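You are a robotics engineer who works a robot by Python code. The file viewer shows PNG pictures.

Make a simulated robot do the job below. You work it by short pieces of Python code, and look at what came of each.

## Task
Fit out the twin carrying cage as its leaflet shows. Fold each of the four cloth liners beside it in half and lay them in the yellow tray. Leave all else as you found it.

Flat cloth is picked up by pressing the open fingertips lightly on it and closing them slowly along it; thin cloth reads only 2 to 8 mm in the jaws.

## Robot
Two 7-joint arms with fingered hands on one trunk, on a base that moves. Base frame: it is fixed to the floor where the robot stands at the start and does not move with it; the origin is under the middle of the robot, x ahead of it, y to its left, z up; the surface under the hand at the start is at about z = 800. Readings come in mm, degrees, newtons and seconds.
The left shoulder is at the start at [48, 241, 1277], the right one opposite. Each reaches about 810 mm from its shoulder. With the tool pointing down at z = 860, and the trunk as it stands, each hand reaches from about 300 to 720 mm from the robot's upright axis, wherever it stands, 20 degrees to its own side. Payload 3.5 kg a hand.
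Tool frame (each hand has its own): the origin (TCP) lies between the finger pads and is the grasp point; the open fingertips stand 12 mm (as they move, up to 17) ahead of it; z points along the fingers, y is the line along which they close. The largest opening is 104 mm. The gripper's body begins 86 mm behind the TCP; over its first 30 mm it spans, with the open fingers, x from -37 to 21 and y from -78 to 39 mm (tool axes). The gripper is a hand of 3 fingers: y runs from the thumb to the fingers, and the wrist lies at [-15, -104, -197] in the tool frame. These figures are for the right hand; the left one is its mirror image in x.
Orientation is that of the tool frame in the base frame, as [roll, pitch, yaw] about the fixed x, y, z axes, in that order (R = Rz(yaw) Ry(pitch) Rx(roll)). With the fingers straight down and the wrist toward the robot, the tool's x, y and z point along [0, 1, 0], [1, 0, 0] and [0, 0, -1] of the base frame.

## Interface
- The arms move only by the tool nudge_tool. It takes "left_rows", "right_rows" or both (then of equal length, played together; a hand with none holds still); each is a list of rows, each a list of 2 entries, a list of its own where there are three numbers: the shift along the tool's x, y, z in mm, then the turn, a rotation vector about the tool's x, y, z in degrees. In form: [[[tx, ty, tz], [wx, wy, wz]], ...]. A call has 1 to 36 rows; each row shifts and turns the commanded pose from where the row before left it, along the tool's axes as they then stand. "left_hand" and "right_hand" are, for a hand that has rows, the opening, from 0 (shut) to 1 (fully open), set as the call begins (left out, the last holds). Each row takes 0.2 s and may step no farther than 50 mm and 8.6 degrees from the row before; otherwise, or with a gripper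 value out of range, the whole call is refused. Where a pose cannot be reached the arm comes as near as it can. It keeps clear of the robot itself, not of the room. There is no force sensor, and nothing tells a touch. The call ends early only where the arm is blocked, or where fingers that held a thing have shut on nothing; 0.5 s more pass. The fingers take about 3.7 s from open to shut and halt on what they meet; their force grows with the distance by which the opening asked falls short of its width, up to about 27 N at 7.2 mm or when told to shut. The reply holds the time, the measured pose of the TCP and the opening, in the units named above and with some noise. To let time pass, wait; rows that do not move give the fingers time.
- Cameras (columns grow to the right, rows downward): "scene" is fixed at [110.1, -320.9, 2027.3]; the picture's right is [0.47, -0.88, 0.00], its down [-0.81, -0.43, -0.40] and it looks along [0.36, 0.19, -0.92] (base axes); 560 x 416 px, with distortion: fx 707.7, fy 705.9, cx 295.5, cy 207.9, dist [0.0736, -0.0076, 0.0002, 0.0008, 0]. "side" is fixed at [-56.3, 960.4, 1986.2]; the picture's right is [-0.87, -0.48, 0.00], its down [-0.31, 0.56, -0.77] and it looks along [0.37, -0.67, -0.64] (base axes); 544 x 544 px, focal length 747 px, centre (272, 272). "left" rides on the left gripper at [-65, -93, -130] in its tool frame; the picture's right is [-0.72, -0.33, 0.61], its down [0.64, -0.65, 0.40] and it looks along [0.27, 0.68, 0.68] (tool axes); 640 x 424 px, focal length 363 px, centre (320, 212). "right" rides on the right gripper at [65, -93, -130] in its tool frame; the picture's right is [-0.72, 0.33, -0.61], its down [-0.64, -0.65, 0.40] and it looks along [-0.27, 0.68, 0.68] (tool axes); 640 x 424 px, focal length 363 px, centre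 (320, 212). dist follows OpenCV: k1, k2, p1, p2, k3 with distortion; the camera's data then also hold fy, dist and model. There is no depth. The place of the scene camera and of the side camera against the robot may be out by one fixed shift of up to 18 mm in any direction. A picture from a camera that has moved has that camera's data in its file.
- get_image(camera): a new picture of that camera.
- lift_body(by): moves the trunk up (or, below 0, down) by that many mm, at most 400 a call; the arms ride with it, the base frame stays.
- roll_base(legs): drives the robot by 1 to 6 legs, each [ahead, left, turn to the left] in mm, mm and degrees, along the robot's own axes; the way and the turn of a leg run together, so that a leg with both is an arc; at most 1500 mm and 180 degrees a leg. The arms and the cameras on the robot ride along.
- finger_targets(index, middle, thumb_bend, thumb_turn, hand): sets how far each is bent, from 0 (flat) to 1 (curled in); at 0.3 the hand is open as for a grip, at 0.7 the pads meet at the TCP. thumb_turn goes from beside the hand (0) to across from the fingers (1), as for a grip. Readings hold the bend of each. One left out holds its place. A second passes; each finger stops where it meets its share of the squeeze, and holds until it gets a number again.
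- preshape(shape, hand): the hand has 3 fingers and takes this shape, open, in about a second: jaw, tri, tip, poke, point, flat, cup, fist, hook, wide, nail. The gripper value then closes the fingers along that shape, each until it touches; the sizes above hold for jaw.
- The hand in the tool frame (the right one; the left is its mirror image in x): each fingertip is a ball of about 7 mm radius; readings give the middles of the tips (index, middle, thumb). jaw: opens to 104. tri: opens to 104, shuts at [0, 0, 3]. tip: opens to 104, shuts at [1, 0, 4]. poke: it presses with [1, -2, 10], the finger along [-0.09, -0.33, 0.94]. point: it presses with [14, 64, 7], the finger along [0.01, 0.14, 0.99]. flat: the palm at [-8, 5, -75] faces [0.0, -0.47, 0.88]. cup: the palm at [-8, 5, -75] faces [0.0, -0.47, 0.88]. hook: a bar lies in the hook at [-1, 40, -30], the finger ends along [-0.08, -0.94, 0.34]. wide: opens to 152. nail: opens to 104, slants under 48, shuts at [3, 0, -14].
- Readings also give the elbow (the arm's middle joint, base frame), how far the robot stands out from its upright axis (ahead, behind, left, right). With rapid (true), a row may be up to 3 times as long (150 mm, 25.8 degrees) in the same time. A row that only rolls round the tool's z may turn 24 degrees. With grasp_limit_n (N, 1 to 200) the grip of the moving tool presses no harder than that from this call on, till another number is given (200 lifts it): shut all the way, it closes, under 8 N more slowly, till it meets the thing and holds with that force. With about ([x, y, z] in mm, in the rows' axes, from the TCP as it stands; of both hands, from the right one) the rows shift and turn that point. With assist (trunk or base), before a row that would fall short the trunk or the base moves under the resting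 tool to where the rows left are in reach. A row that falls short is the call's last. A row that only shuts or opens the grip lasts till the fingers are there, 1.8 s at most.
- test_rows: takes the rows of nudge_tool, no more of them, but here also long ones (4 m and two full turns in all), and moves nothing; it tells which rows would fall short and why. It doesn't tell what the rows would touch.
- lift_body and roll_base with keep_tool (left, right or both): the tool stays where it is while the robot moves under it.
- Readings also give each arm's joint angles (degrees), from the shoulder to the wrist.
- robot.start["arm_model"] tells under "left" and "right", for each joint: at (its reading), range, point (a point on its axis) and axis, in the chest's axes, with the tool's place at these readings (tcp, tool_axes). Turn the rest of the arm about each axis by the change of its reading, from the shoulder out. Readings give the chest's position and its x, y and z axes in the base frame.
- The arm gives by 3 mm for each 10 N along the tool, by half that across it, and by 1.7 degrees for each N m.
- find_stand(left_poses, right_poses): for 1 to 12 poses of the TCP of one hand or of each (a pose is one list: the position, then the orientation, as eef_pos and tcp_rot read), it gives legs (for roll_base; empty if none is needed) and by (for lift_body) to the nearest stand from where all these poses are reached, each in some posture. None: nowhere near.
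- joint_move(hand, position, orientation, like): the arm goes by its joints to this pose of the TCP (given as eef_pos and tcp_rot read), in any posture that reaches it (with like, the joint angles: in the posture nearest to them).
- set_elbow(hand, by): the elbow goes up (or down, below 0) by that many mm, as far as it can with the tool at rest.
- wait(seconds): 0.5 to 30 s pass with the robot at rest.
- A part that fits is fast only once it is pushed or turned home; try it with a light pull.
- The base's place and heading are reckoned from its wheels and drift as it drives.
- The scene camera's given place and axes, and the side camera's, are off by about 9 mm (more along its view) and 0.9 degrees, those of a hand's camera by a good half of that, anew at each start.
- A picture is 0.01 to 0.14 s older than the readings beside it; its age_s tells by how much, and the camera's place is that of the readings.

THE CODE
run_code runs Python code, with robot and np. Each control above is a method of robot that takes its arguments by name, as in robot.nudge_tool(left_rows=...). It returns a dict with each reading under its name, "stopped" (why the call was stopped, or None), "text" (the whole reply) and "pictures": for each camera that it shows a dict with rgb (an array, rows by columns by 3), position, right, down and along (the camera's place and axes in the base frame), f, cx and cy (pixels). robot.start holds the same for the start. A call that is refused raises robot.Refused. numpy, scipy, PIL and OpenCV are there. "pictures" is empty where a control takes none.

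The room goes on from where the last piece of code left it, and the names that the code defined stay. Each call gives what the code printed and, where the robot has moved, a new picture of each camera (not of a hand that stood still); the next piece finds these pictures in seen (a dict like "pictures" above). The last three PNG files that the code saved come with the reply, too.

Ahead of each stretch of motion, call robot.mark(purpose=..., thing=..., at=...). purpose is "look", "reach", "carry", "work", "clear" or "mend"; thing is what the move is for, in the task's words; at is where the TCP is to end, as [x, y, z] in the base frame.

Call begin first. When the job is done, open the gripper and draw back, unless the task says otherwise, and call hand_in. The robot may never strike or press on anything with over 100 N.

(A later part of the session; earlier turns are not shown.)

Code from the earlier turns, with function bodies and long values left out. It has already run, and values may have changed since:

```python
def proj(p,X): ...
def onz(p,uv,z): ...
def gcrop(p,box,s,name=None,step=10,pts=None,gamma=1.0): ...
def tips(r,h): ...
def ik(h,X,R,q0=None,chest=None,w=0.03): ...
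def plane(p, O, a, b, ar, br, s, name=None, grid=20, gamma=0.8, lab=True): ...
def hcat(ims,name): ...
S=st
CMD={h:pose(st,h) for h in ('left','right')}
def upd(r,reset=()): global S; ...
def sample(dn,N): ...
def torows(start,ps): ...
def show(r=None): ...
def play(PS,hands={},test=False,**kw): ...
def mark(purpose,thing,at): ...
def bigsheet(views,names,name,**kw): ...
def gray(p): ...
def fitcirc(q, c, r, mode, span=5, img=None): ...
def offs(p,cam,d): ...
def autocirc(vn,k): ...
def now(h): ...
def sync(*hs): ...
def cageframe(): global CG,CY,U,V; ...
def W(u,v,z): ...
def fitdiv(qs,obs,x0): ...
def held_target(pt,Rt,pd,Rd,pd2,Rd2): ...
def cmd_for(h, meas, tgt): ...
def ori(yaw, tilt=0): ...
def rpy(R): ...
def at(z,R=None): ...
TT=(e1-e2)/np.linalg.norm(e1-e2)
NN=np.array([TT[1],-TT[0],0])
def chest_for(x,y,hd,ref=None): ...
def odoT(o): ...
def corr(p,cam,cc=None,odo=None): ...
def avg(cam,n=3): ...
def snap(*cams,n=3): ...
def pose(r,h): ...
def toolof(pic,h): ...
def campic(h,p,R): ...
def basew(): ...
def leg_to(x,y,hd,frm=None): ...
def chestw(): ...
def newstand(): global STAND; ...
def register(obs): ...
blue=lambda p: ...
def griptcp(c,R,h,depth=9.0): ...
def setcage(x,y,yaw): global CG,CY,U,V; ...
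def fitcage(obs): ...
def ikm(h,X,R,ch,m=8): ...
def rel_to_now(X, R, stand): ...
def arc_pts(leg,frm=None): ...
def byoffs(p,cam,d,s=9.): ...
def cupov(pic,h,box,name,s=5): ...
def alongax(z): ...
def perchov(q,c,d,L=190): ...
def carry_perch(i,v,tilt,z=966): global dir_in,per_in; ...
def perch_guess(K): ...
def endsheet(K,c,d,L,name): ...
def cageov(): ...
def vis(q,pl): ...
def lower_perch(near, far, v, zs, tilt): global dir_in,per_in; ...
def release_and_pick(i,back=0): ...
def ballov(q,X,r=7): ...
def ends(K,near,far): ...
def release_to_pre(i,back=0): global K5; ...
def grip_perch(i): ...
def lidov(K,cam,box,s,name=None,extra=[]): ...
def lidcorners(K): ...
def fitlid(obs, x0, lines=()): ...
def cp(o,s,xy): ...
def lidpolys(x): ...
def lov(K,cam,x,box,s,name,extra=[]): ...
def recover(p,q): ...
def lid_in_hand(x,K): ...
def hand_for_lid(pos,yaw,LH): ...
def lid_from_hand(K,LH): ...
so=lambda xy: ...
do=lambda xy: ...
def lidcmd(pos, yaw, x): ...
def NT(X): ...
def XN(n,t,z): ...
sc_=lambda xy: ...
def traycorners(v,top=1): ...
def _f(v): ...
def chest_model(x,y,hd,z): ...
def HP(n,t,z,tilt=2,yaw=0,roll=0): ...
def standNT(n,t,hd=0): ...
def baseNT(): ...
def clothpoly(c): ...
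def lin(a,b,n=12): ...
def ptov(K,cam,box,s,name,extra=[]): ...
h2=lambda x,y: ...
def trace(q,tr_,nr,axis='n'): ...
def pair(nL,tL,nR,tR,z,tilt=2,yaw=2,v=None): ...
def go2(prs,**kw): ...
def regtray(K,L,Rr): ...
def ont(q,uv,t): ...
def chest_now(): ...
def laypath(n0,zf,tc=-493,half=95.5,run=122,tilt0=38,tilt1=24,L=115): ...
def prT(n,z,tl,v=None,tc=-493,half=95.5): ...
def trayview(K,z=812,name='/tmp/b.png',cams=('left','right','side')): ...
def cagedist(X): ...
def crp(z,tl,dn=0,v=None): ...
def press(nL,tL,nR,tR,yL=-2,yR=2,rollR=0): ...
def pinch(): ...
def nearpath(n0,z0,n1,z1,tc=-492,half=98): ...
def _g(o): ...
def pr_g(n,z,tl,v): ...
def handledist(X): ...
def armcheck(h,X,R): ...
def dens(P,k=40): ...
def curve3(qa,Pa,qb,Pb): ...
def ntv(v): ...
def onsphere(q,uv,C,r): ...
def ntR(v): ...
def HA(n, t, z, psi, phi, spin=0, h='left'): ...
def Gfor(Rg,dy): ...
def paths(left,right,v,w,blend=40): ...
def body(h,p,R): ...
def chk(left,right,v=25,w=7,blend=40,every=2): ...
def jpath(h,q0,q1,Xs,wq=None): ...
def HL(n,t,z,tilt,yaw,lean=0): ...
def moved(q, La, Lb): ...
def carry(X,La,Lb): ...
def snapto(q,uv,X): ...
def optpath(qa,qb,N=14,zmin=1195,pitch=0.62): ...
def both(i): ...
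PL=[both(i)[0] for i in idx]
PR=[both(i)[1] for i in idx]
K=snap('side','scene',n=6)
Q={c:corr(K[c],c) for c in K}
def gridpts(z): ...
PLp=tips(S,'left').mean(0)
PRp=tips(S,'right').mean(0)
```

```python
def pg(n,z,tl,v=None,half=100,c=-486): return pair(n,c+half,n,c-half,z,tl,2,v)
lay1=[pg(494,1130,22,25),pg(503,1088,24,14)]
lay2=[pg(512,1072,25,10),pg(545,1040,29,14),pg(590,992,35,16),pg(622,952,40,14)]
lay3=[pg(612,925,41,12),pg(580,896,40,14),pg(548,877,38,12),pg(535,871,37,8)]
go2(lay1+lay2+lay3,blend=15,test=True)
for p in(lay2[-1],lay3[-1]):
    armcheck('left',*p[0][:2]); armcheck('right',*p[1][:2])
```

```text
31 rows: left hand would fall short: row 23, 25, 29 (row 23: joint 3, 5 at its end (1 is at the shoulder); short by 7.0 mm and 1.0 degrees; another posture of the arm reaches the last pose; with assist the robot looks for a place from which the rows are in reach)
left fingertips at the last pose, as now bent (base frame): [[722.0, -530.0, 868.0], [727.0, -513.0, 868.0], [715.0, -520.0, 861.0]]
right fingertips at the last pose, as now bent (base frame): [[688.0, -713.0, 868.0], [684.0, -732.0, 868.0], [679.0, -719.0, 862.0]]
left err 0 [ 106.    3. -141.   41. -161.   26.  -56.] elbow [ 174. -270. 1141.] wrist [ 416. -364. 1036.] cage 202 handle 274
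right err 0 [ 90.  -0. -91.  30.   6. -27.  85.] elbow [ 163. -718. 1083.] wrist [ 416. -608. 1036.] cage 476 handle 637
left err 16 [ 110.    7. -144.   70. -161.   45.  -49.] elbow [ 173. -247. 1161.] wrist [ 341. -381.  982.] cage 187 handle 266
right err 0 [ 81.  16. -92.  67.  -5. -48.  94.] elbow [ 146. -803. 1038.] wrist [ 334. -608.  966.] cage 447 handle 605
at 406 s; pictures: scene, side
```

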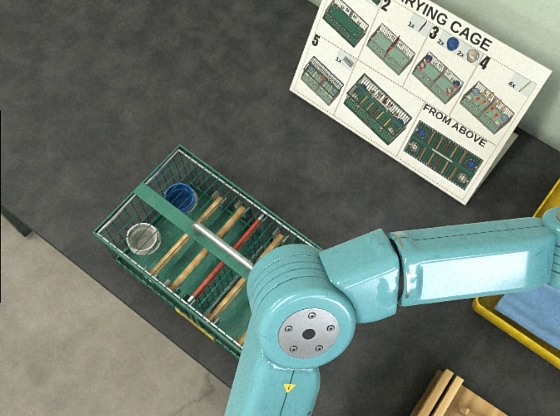

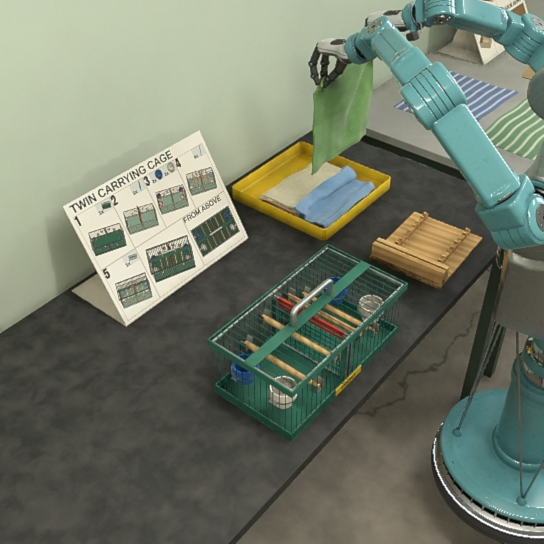

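```python
def pg2(n,z,tl,v=None,half=100,c=-486,yl=-2,rl=0,dtl=0):
    a=HP(n,c+half,z,tl+dtl,yl,rl); b=HP(n,c-half,z,tl,2,0)
    return (a+(v,),b+(v,)) if v else (a,b)
base_path=[(494,1130,22,25,0.1),(503,1088,24,14,0.25),(512,1072,25,10,0.35),(545,1040,28,14,0.55),(590,992,33,16,0.8),(620,954,36,14,1),(610,927,36,12,1),(580,896,35,14,1),(548,877,33,12,1),(528,864,32,8,1)]
import io,contextlib
for yl,rl,dtl in[(-2,0,-8),(-10,0,0),(-15,0,0),(-2,-10,0),(-10,-10,0),(-10,-10,-5),(-18,-10,0),(-20,0,-5)]:
    P_=[pg2(n,z,tl,v,yl=-2+(yl+2)*k,rl=rl*k,dtl=dtl*k) for n,z,tl,v,k in base_path]
    with contextlib.redirect_stdout(io.StringIO()): r=go2(P_,blend=15,test=True)
    q=S['left_joint angles']; qs=[]
    for p in P_:
        q,e=ik('left',*p[0][:2],q0=q,chest=chest_now(),w=0.01); qs.append(q)
    print(yl,rl,dtl,r['text'].split('\n')[0][:150]); print('    ',qs[5].round(0),qs[-1].round(0))
```

```text
-2 0 -8 every row is in reach
     [ 105.   -0. -136.   28. -107.   20. -113.] [ 106.   15. -131.   69. -153.   38.  -71.]
-10 0 0 left hand would fall short: row 23, 24, 25, 26, 27, 29, 31 (row 23: joint 5 at its end (1 is at the shoulder); short by 5.0 mm and 0.0 degrees; anothe
     [ 103.    9. -125.   40. -158.   15.  -78.] [  83.   26.  -88.   69. -161.   35. -110.]
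-15 0 0 left hand would fall short: row 29, 32 (row 29: joint 5 at its end (1 is at the shoulder); short by 9.0 mm and 0.0 degrees; another posture of the arm
     [ 101.   10. -120.   37. -156.    8.  -87.] [  55.   15.  -34.   70. -161.   35. -163.]
-2 -10 0 left hand would fall short: row 24, 26, 29, 31 (row 24: joint 3, 5 at its end (1 is at the shoulder); short by 8.0 mm and 1.0 degrees; another posture
     [ 103.    8. -126.   42. -158.   22.  -64.] [ 111.   10. -144.   71. -161.   38.  -42.]
-10 -10 0 left hand would fall short: row 25, 29, 31 (row 25: joint 5 at its end (1 is at the shoulder); short by 14.0 mm and 0.0 degrees; another posture of th
     [  94.   14.  -98.   40. -161.   14.  -92.] [  49.    8.  -19.   71. -161.   34. -169.]
-10 -10 -5 every row is in reach
     [ 104.    7. -131.   34. -134.    6.  -86.] [  65.   23.  -55.   70. -161.   35. -131.]
-18 -10 0 every row is in reach
     [  95.   13. -105.   33. -158.   -0.  -91.] [  63.   26.  -57.   69. -161.   22. -133.]
-20 0 -5 left hand would fall short: row 21 (row 21: joint 7 at its end (1 is at the shoulder); short by 8.0 mm and 0.0 degrees; another posture of the arm rea
     [ 104.    3. -144.   25. -161.   -9.  -60.] [  93.   27. -107.   68. -161.   21.  -99.]
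at 406 s; pictures: scene, side
```

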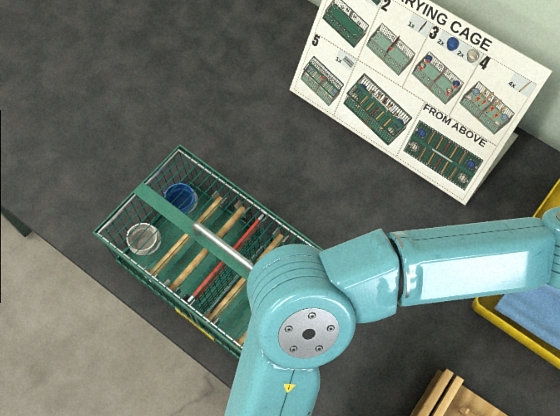

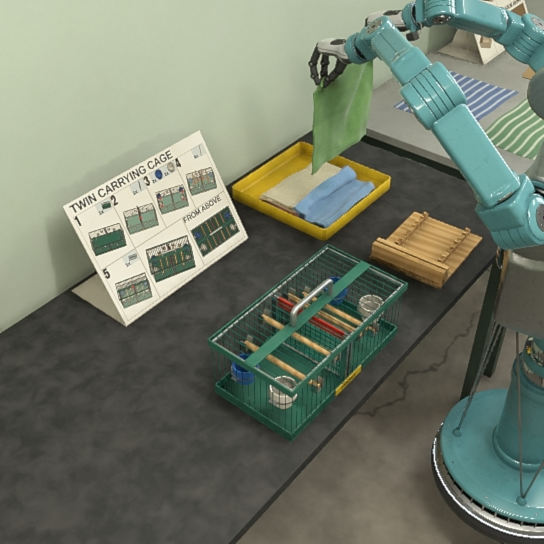

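```python
lay1=[pg(494,1135,21,25),pg(503,1092,22,14)]
lay2=[pg(512,1072,23,10),pg(545,1040,24,14),pg(590,992,27,16),pg(618,955,28,14)]
lay3=[pg(609,927,28,12),pg(580,896,27,14),pg(548,877,25,12),pg(528,864,24,8)]
r=go2(lay1+lay2+lay3,blend=15,test=True)
if 'every row' in r['text']:
    mark('carry','green liner',lay1[-1][0][0])
    go2(lay1,blend=25)
    K=snap('side','left','right',n=3); Q={c:corr(K[c],c) for c in K}
    gcrop(K['side'],(240,90,395,240),6.5,'a.png',step=10,pts=proj(Q['side'],np.array([XN(505,t,846) for t in np.arange(-618,-365,21)])))
```

```text
32 rows: every row is in reach
left fingertips at the last pose, as now bent (base frame): [[715.0, -529.0, 860.0], [719.0, -511.0, 861.0], [706.0, -518.0, 855.0]]
right fingertips at the last pose, as now bent (base frame): [[680.0, -712.0, 861.0], [677.0, -731.0, 860.0], [670.0, -718.0, 857.0]]
t 408.1 stopped None base [-37.2, -505.5, -10.9] chest [23.6, -517.1, 1139.9]
  left [ 689.42366191 -515.13586599 1091.2       ] [158.2, 0.1, 78.0] w 0.0 err [-0.  -0.2 -0.8] 0.3 q [ 134.   20. -125.   79. -113.   44. -104.]
  right [ 654.28187209 -711.84627397 1091.5       ] [158.3, 0.3, 81.9] w 0.0 err [-0.1 -0.  -0.5] 0.4 q [109.  19. -83.  74.  46. -67.  60.]
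at 409 s; pictures: scene, right, left, side, a.png
```

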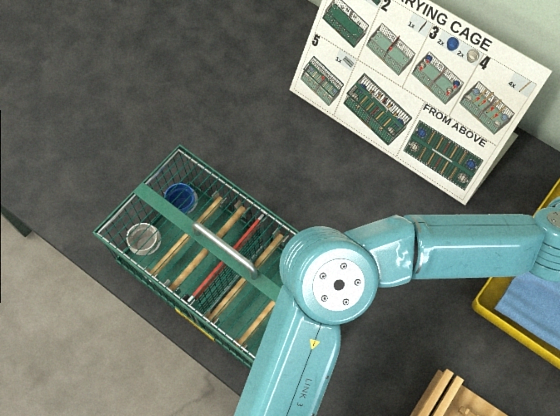

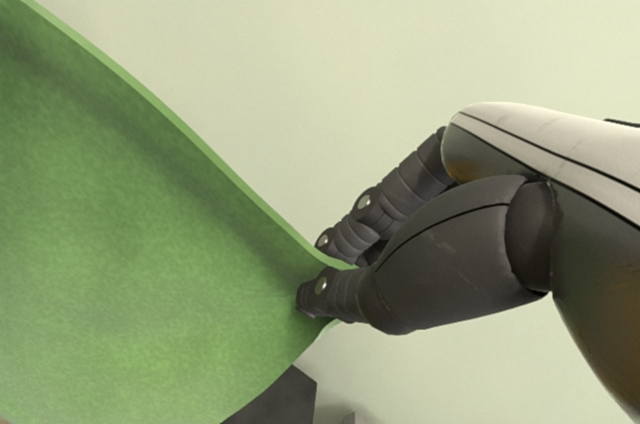

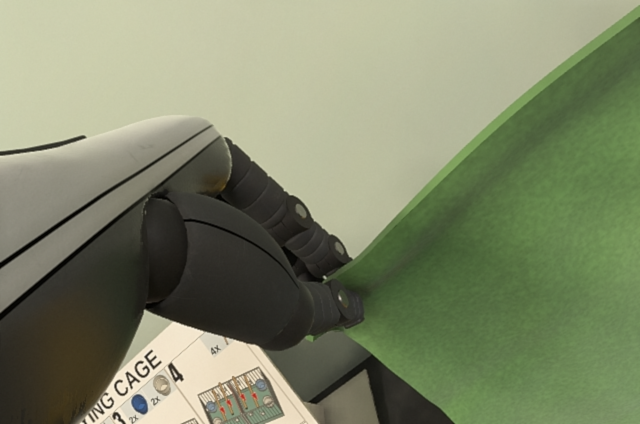

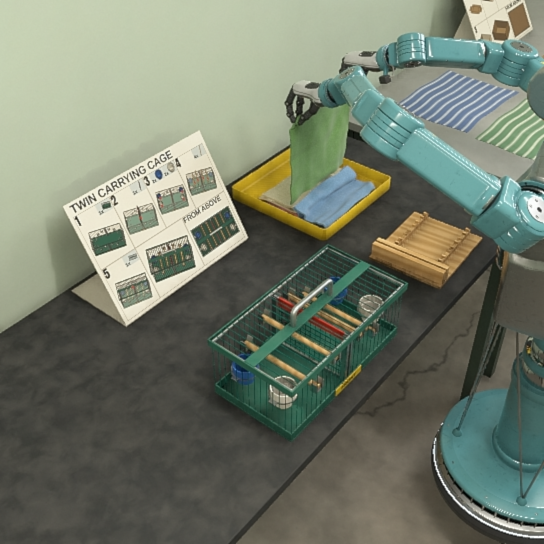

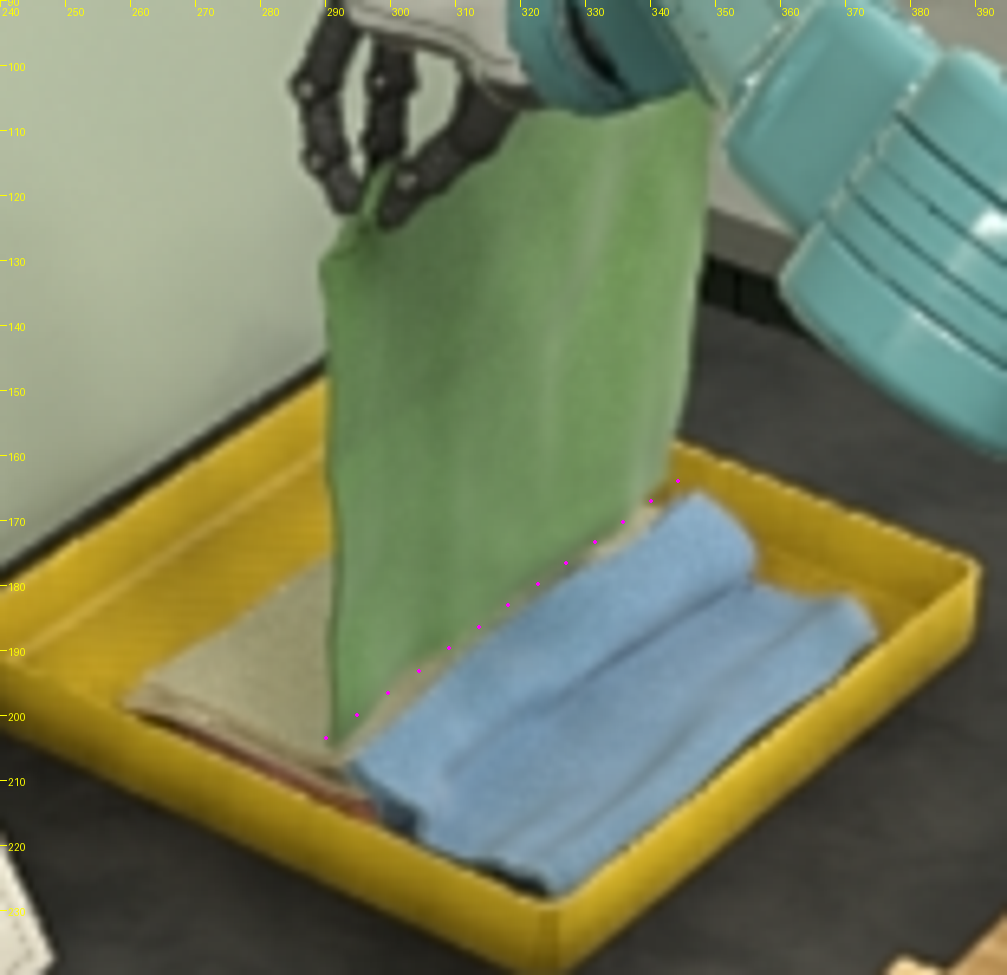

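```python
mark('work','green liner',lay2[-1][0][0])
go2([pg(506,1076,22.5,8),pg(528,1058,23.5,10),pg(565,1019,25.5,14)],blend=8)
K=snap('side',n=3); Q={c:corr(K[c],c) for c in K}
gcrop(K['side'],(230,100,395,240),6.5,'a.png',step=10,pts=proj(Q['side'],np.array([XN(505,t,834) for t in np.arange(-618,-365,21)])))
```

```text
t 411.7 stopped None base [-37.2, -505.5, -10.9] chest [23.6, -517.0, 1140.0]
  left [ 750.72670727 -525.41772528 1018.1       ] [154.4, 0.0, 77.9] w 0.0 err [ 0.2  0.4 -0.9] 0.1 q [ 118.   15. -123.   63. -126.   37. -101.]
  right [ 714.88500625 -722.4283404  1018.7       ] [154.7, 0.1, 82.0] w 0.0 err [-0.5  0.3 -0.3] 0.3 q [101.  12. -87.  56.  38. -51.  60.]
at 412 s; pictures: scene, right, left, side, a.png
```

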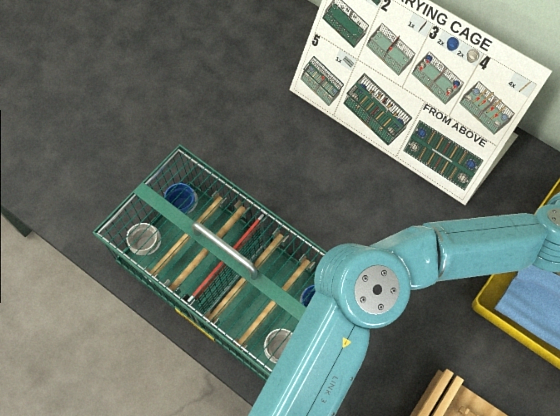

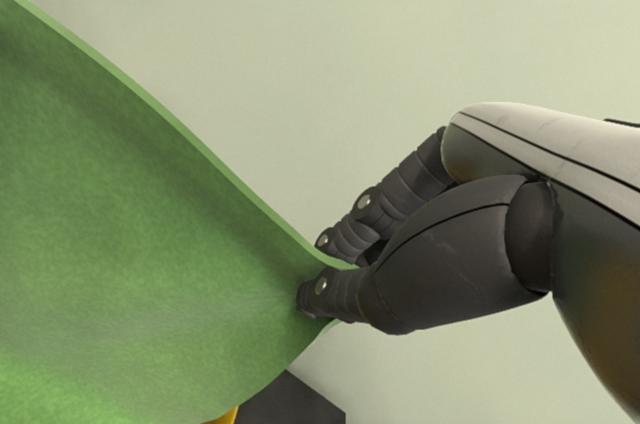

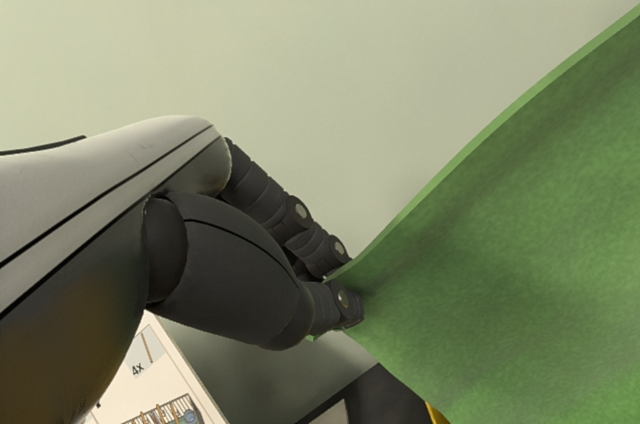

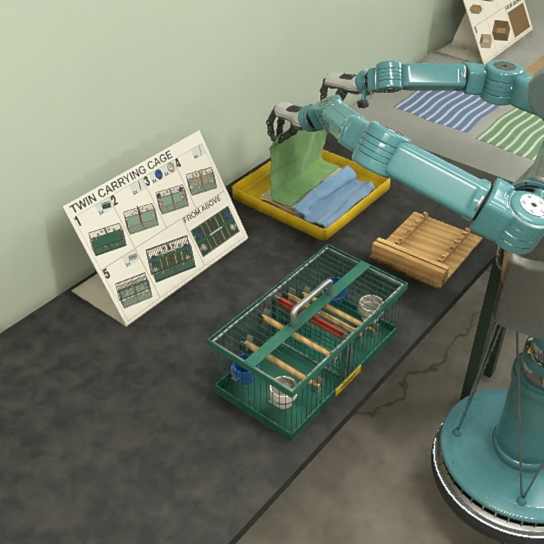

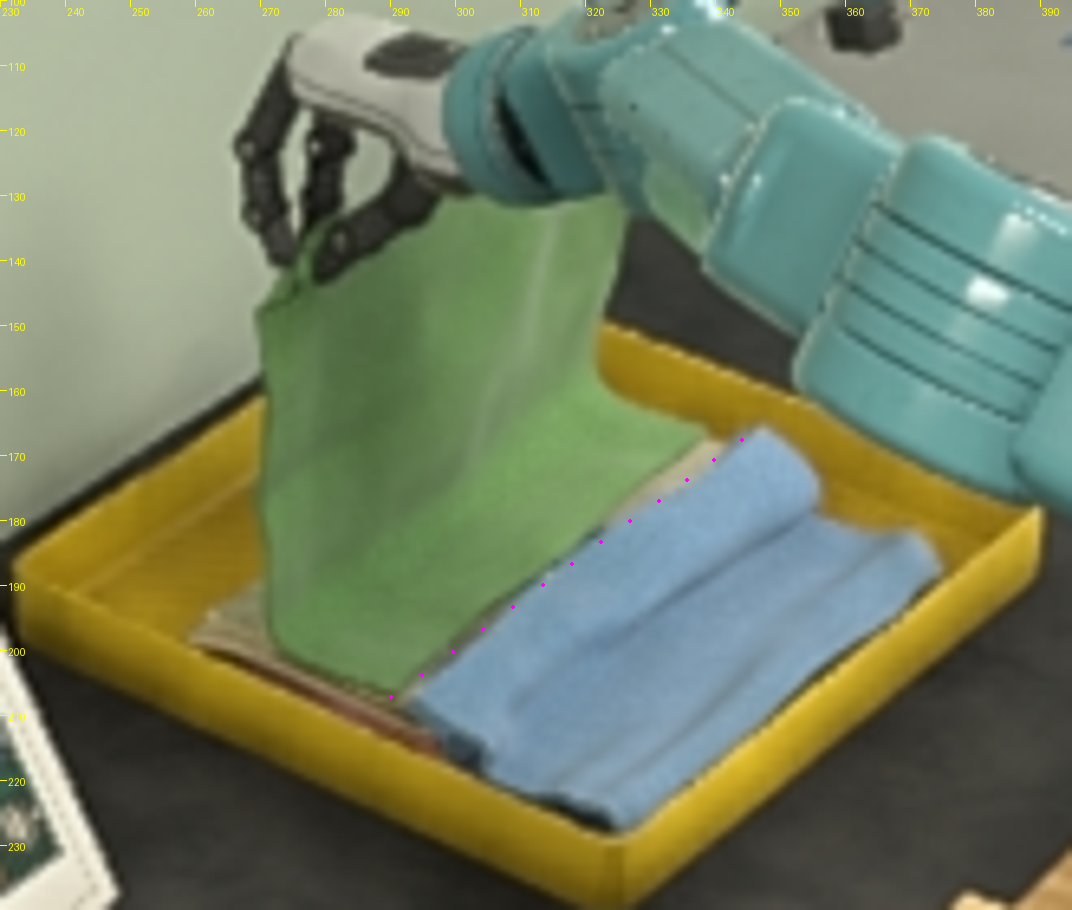

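```python
def pg3(n,z,tl,v,dr=0,half=100,c=-486,dtr=0):
    return HP(n,c+half,z,tl,-2)+(v,),HP(n+dr,c-half,z,tl+dtr,2)+(v,)
P_=[pg3(592,990,27,14,3,dtr=2),pg3(618,955,28,14,6,dtr=5),pg3(609,927,28,12,8,dtr=5),pg3(585,901,27,14,10,dtr=4),pg3(560,884,26,12,11,dtr=3)]
r=go2(P_,blend=15,test=True)
if 'every row' in r['text']:
    mark('work','green liner',P_[-1][0][0])
    go2(P_,blend=15)
    K=snap('side','left','right','scene',n=4); Q={c:corr(K[c],c) for c in K}
    gcrop(K['side'],(225,110,395,240),7,'a.png',step=10,pts=proj(Q['side'],np.array([XN(505,t,834) for t in np.arange(-618,-365,21)])))
```

```text
14 rows: every row is in reach
left fingertips at the last pose, as now bent (base frame): [[747.0, -534.0, 880.0], [751.0, -517.0, 881.0], [738.0, -524.0, 875.0]]
right fingertips at the last pose, as now bent (base frame): [[723.0, -719.0, 881.0], [720.0, -738.0, 880.0], [714.0, -725.0, 876.0]]
t 415.9 stopped None base [-37.2, -505.5, -10.9] chest [23.7, -517.0, 1140.0]
  left [ 746.42667786 -525.31899777  883.8       ] [153.6, 0.1, 78.2] w 0.0 err [ 0.9 -0.4 -0.2] 0.5 q [ 101.   14. -119.   59. -152.   36.  -84.]
  right [ 720.08539072 -723.72680153  883.5       ] [151.3, 0.1, 81.9] w 0.0 err [-1.2  0.  -0.5] 0.3 q [ 87.   9. -91.  49.  17. -39.  77.]
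at 416 s; pictures: scene, right, left, side, a.png
```

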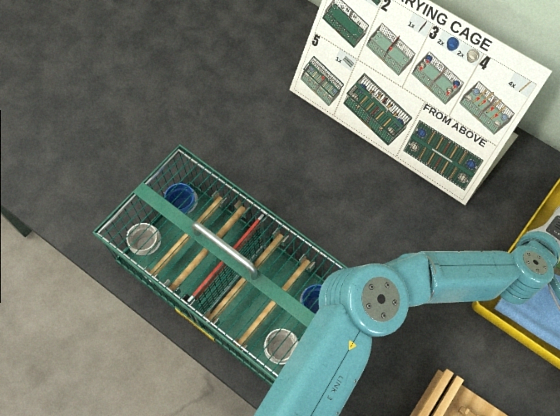

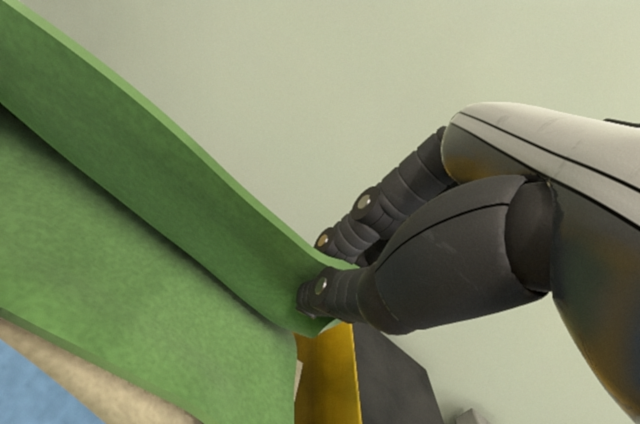

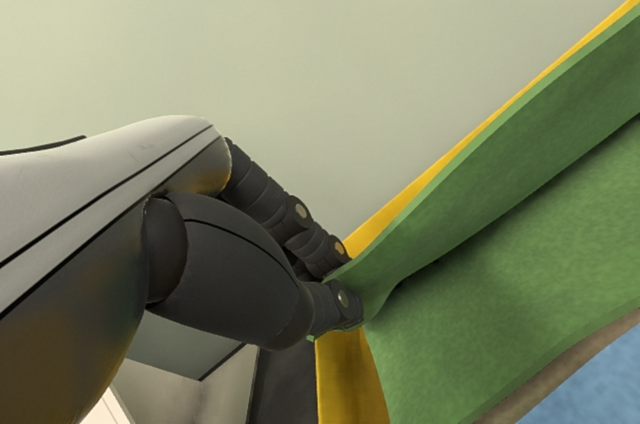

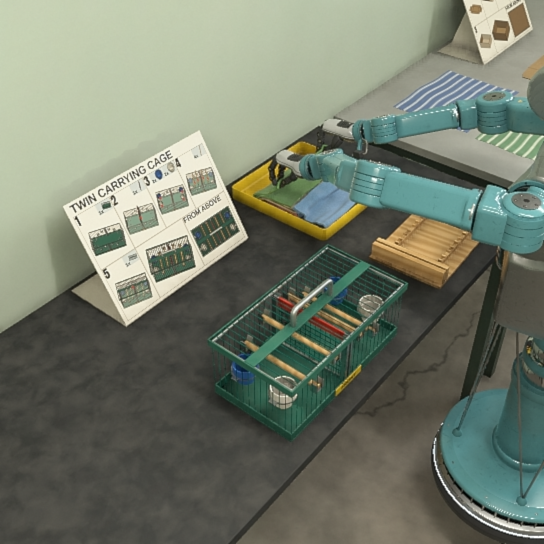

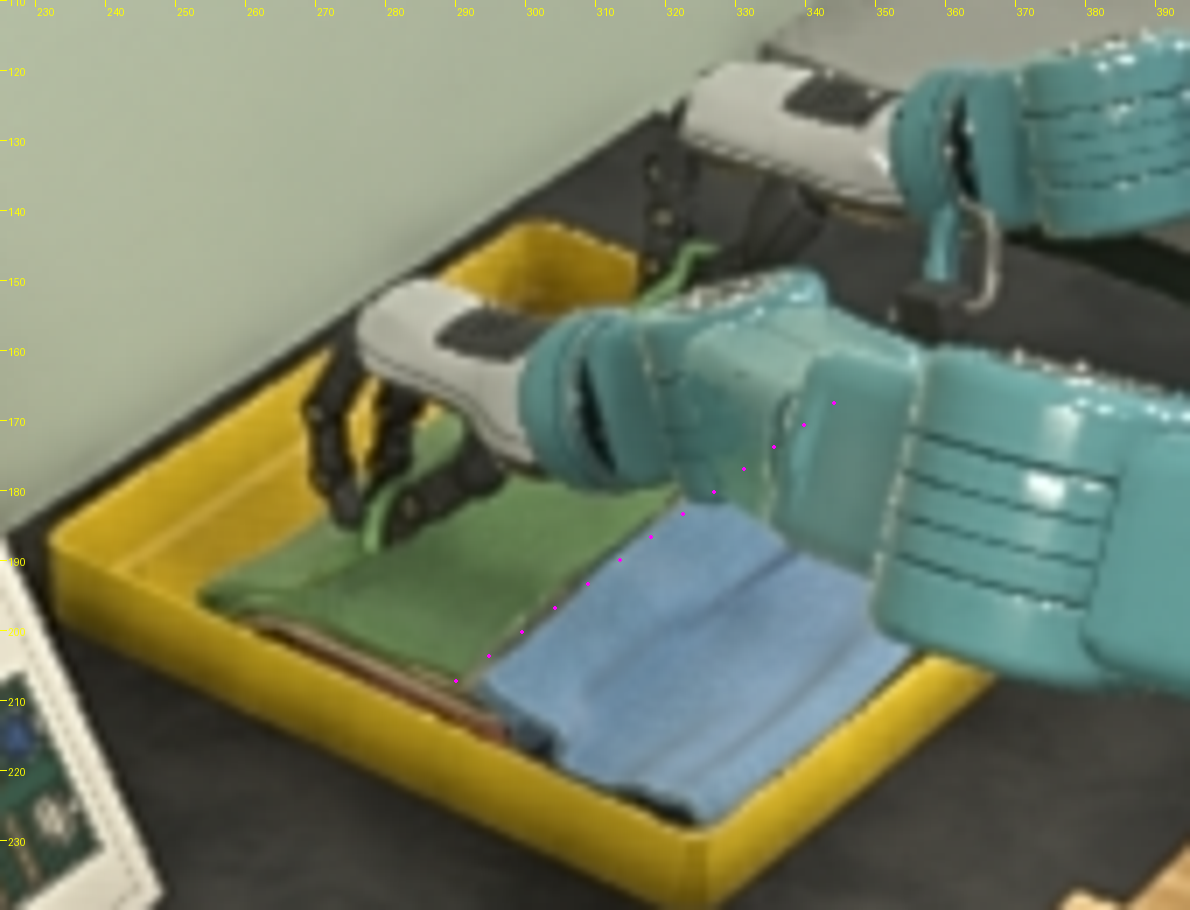

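```python
for c,uvs in(('left',[(478,423),(530,383),(580,340),(638,305)]),('right',[(2,317),(60,346),(130,388),(195,423)])):
    for z in(831,836): print(c,z,[NT(onz(Q[c],np.array(uv,float),z)).round(0)[:2].tolist() for uv in uvs])
print('contact line',[NT(onz(Q['left'],np.array(uv,float),836)).round(0)[:2].tolist() for uv in[(395,290),(500,215),(638,118)]],[NT(onz(Q['right'],np.array(uv,float),836)).round(0)[:2].tolist() for uv in[(2,108),(150,228),(290,332)]])
print('side edges',[NT(onz(Q['left'],np.array(uv,float),834)).round(0)[:2].tolist() for uv in[(364,325),(390,423)]],[NT(onz(Q['right'],np.array(uv,float),834)).round(0)[:2].tolist() for uv in[(296,340),(296,423)]])
print('fold',ont(Q['side'],np.array([253,195.5]),-368).round(0),'lower corner',ont(Q['side'],np.array([289.5,207]),-366).round(0))
hcat([gcrop(K['left'],(280,0,640,424),2.1,step=20),gcrop(K['right'],(0,0,380,424),2.1,step=20)],'a.png')
```

```text
left 831 [[511.0, -404.0], [513.0, -427.0], [517.0, -450.0], [517.0, -471.0]]
left 836 [[507.0, -405.0], [510.0, -428.0], [513.0, -450.0], [513.0, -470.0]]
right 831 [[516.0, -504.0], [518.0, -522.0], [519.0, -547.0], [521.0, -573.0]]
right 836 [[512.0, -505.0], [514.0, -522.0], [515.0, -546.0], [517.0, -571.0]]
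contact line [[598.0, -394.0], [595.0, -465.0], [589.0, -539.0]] [[593.0, -432.0], [589.0, -513.0], [592.0, -604.0]]
side edges [[593.0, -367.0], [528.0, -369.0]] [[592.0, -611.0], [544.0, -616.0]]
fold [ 637. -368.  815.] lower corner [ 507. -366.  834.]
at 416 s; pictures: a.png
```

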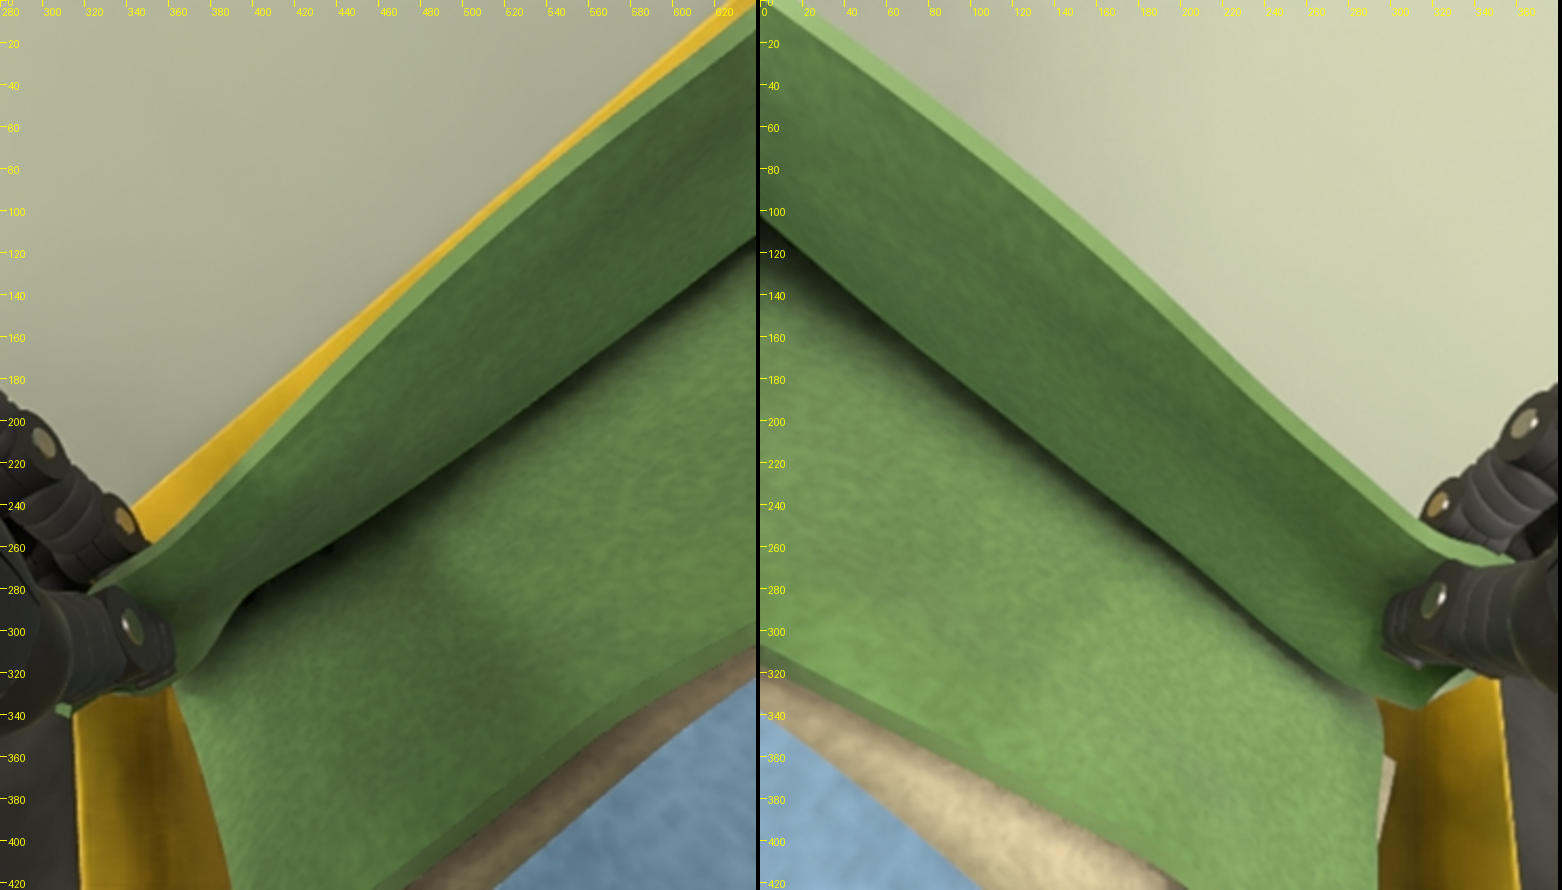

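```python
Pf=[pg3(540,866,24,8,12,dtr=2)]
Pc=[pg3(526,880,23,10,12,dtr=2),pg3(505,925,16,20,8,half=104),pg3(490,985,8,25,0,half=108)]
r=go2(Pf+Pc,blend=10,test=True)
if 'every row' in r['text']:
    mark('work','green liner',Pf[-1][0][0])
    go2(Pf,quiet=True)
    Kr=snap('left','right',n=2)
    mark('clear','green liner',Pc[-1][0][0])
    go2(Pc,lw=32,rw=32,pre=4,blend=12)
    K=snap('side','left','right','scene',n=4); Q={c:corr(K[c],c) for c in K}
    gcrop(K['side'],(225,110,395,240),7,'a.png',step=10)
    hcat([gcrop(Kr['left'],(280,0,640,424),1.6,step=20),gcrop(Kr['right'],(0,0,380,424),1.6,step=20)],'b.png')
```

```text
11 rows: every row is in reach
left fingertips at the last pose, as now bent (base frame): [[678.0, -514.0, 980.0], [683.0, -497.0, 981.0], [668.0, -504.0, 979.0]]
right fingertips at the last pose, as now bent (base frame): [[641.0, -713.0, 981.0], [638.0, -731.0, 981.0], [630.0, -718.0, 980.0]]
t 420.7 stopped None base [-37.2, -505.5, -10.9] chest [23.8, -517.0, 1139.7]
  left [ 678.22064396 -504.93918081  983.7       ] [171.8, 0.0, 78.1] w 33.1 err [ 0.2 -0.2 -1.3] 0.3 q [ 120.   21. -117.   74. -108.   49. -115.]
  right [ 639.38355952 -717.55068302  984.6       ] [172.1, 0.0, 81.9] w 33.1 err [-0.8 -0.1 -0.4] 0.1 q [102.  18. -86.  69.  54. -66.  55.]
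at 421 s; pictures: scene, right, left, side, a.png, b.png
```

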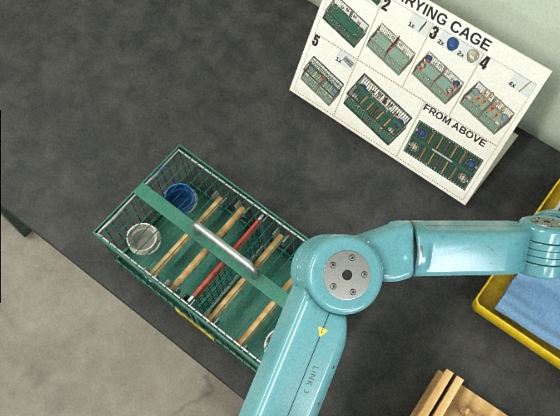

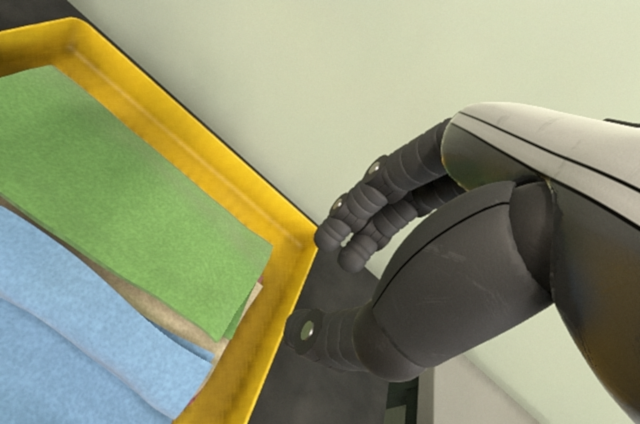

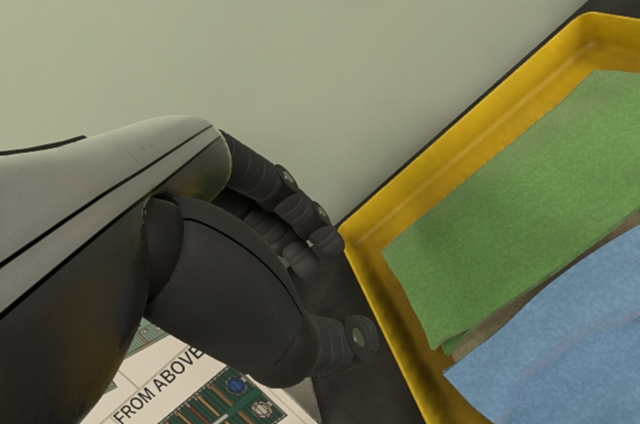

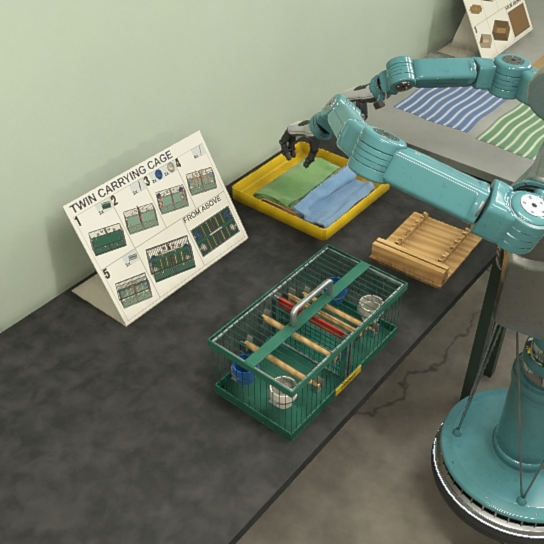

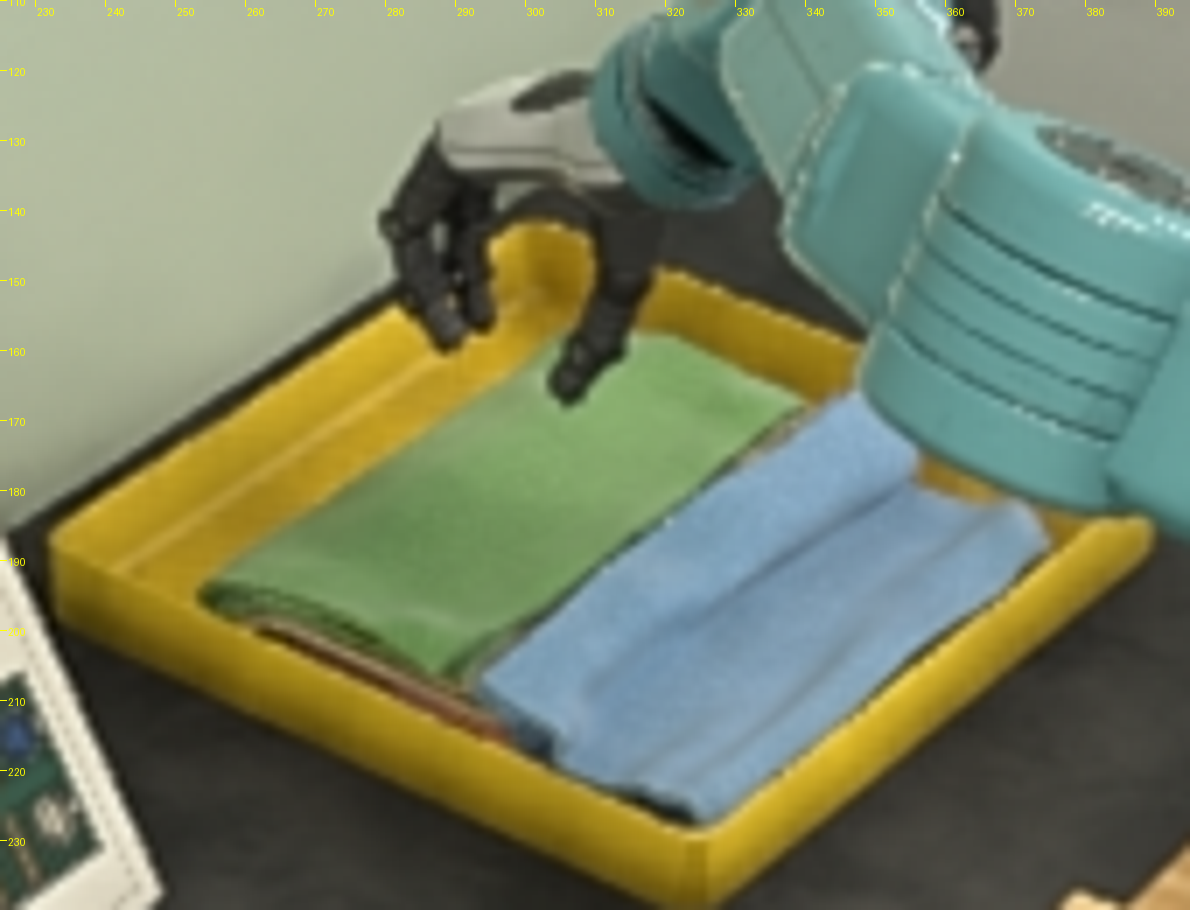

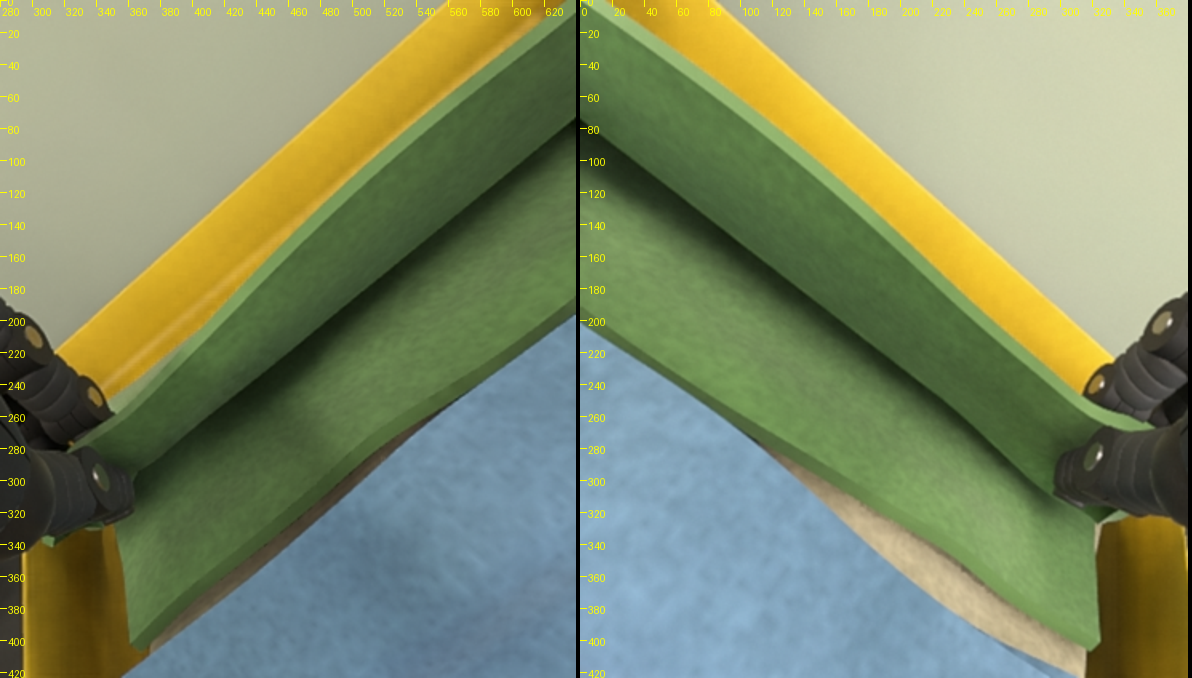

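```python
K=snap('side','left','right','scene',n=8); Q={c:corr(K[c],c) for c in K}
hcat([plane(Q[c],XN(0,0,832),-TT,-NN,(320,670),(-710,-360),1.6,None,grid=20) for c in('left','right','side')],'a.png')
hcat([gcrop(K['left'],(380,200,640,424),3,step=20,gamma=0.75),gcrop(K['right'],(0,200,300,424),3,step=20,gamma=0.9)],'b.png')
hcat([gcrop(K['side'],(280,190,345,240),12,step=10,gamma=0.7),gcrop(K['scene'],(470,240,560,370),6,step=10,gamma=0.8)],'c.png')
```

```text
at 421 s; pictures: a.png, b.png, c.png
```

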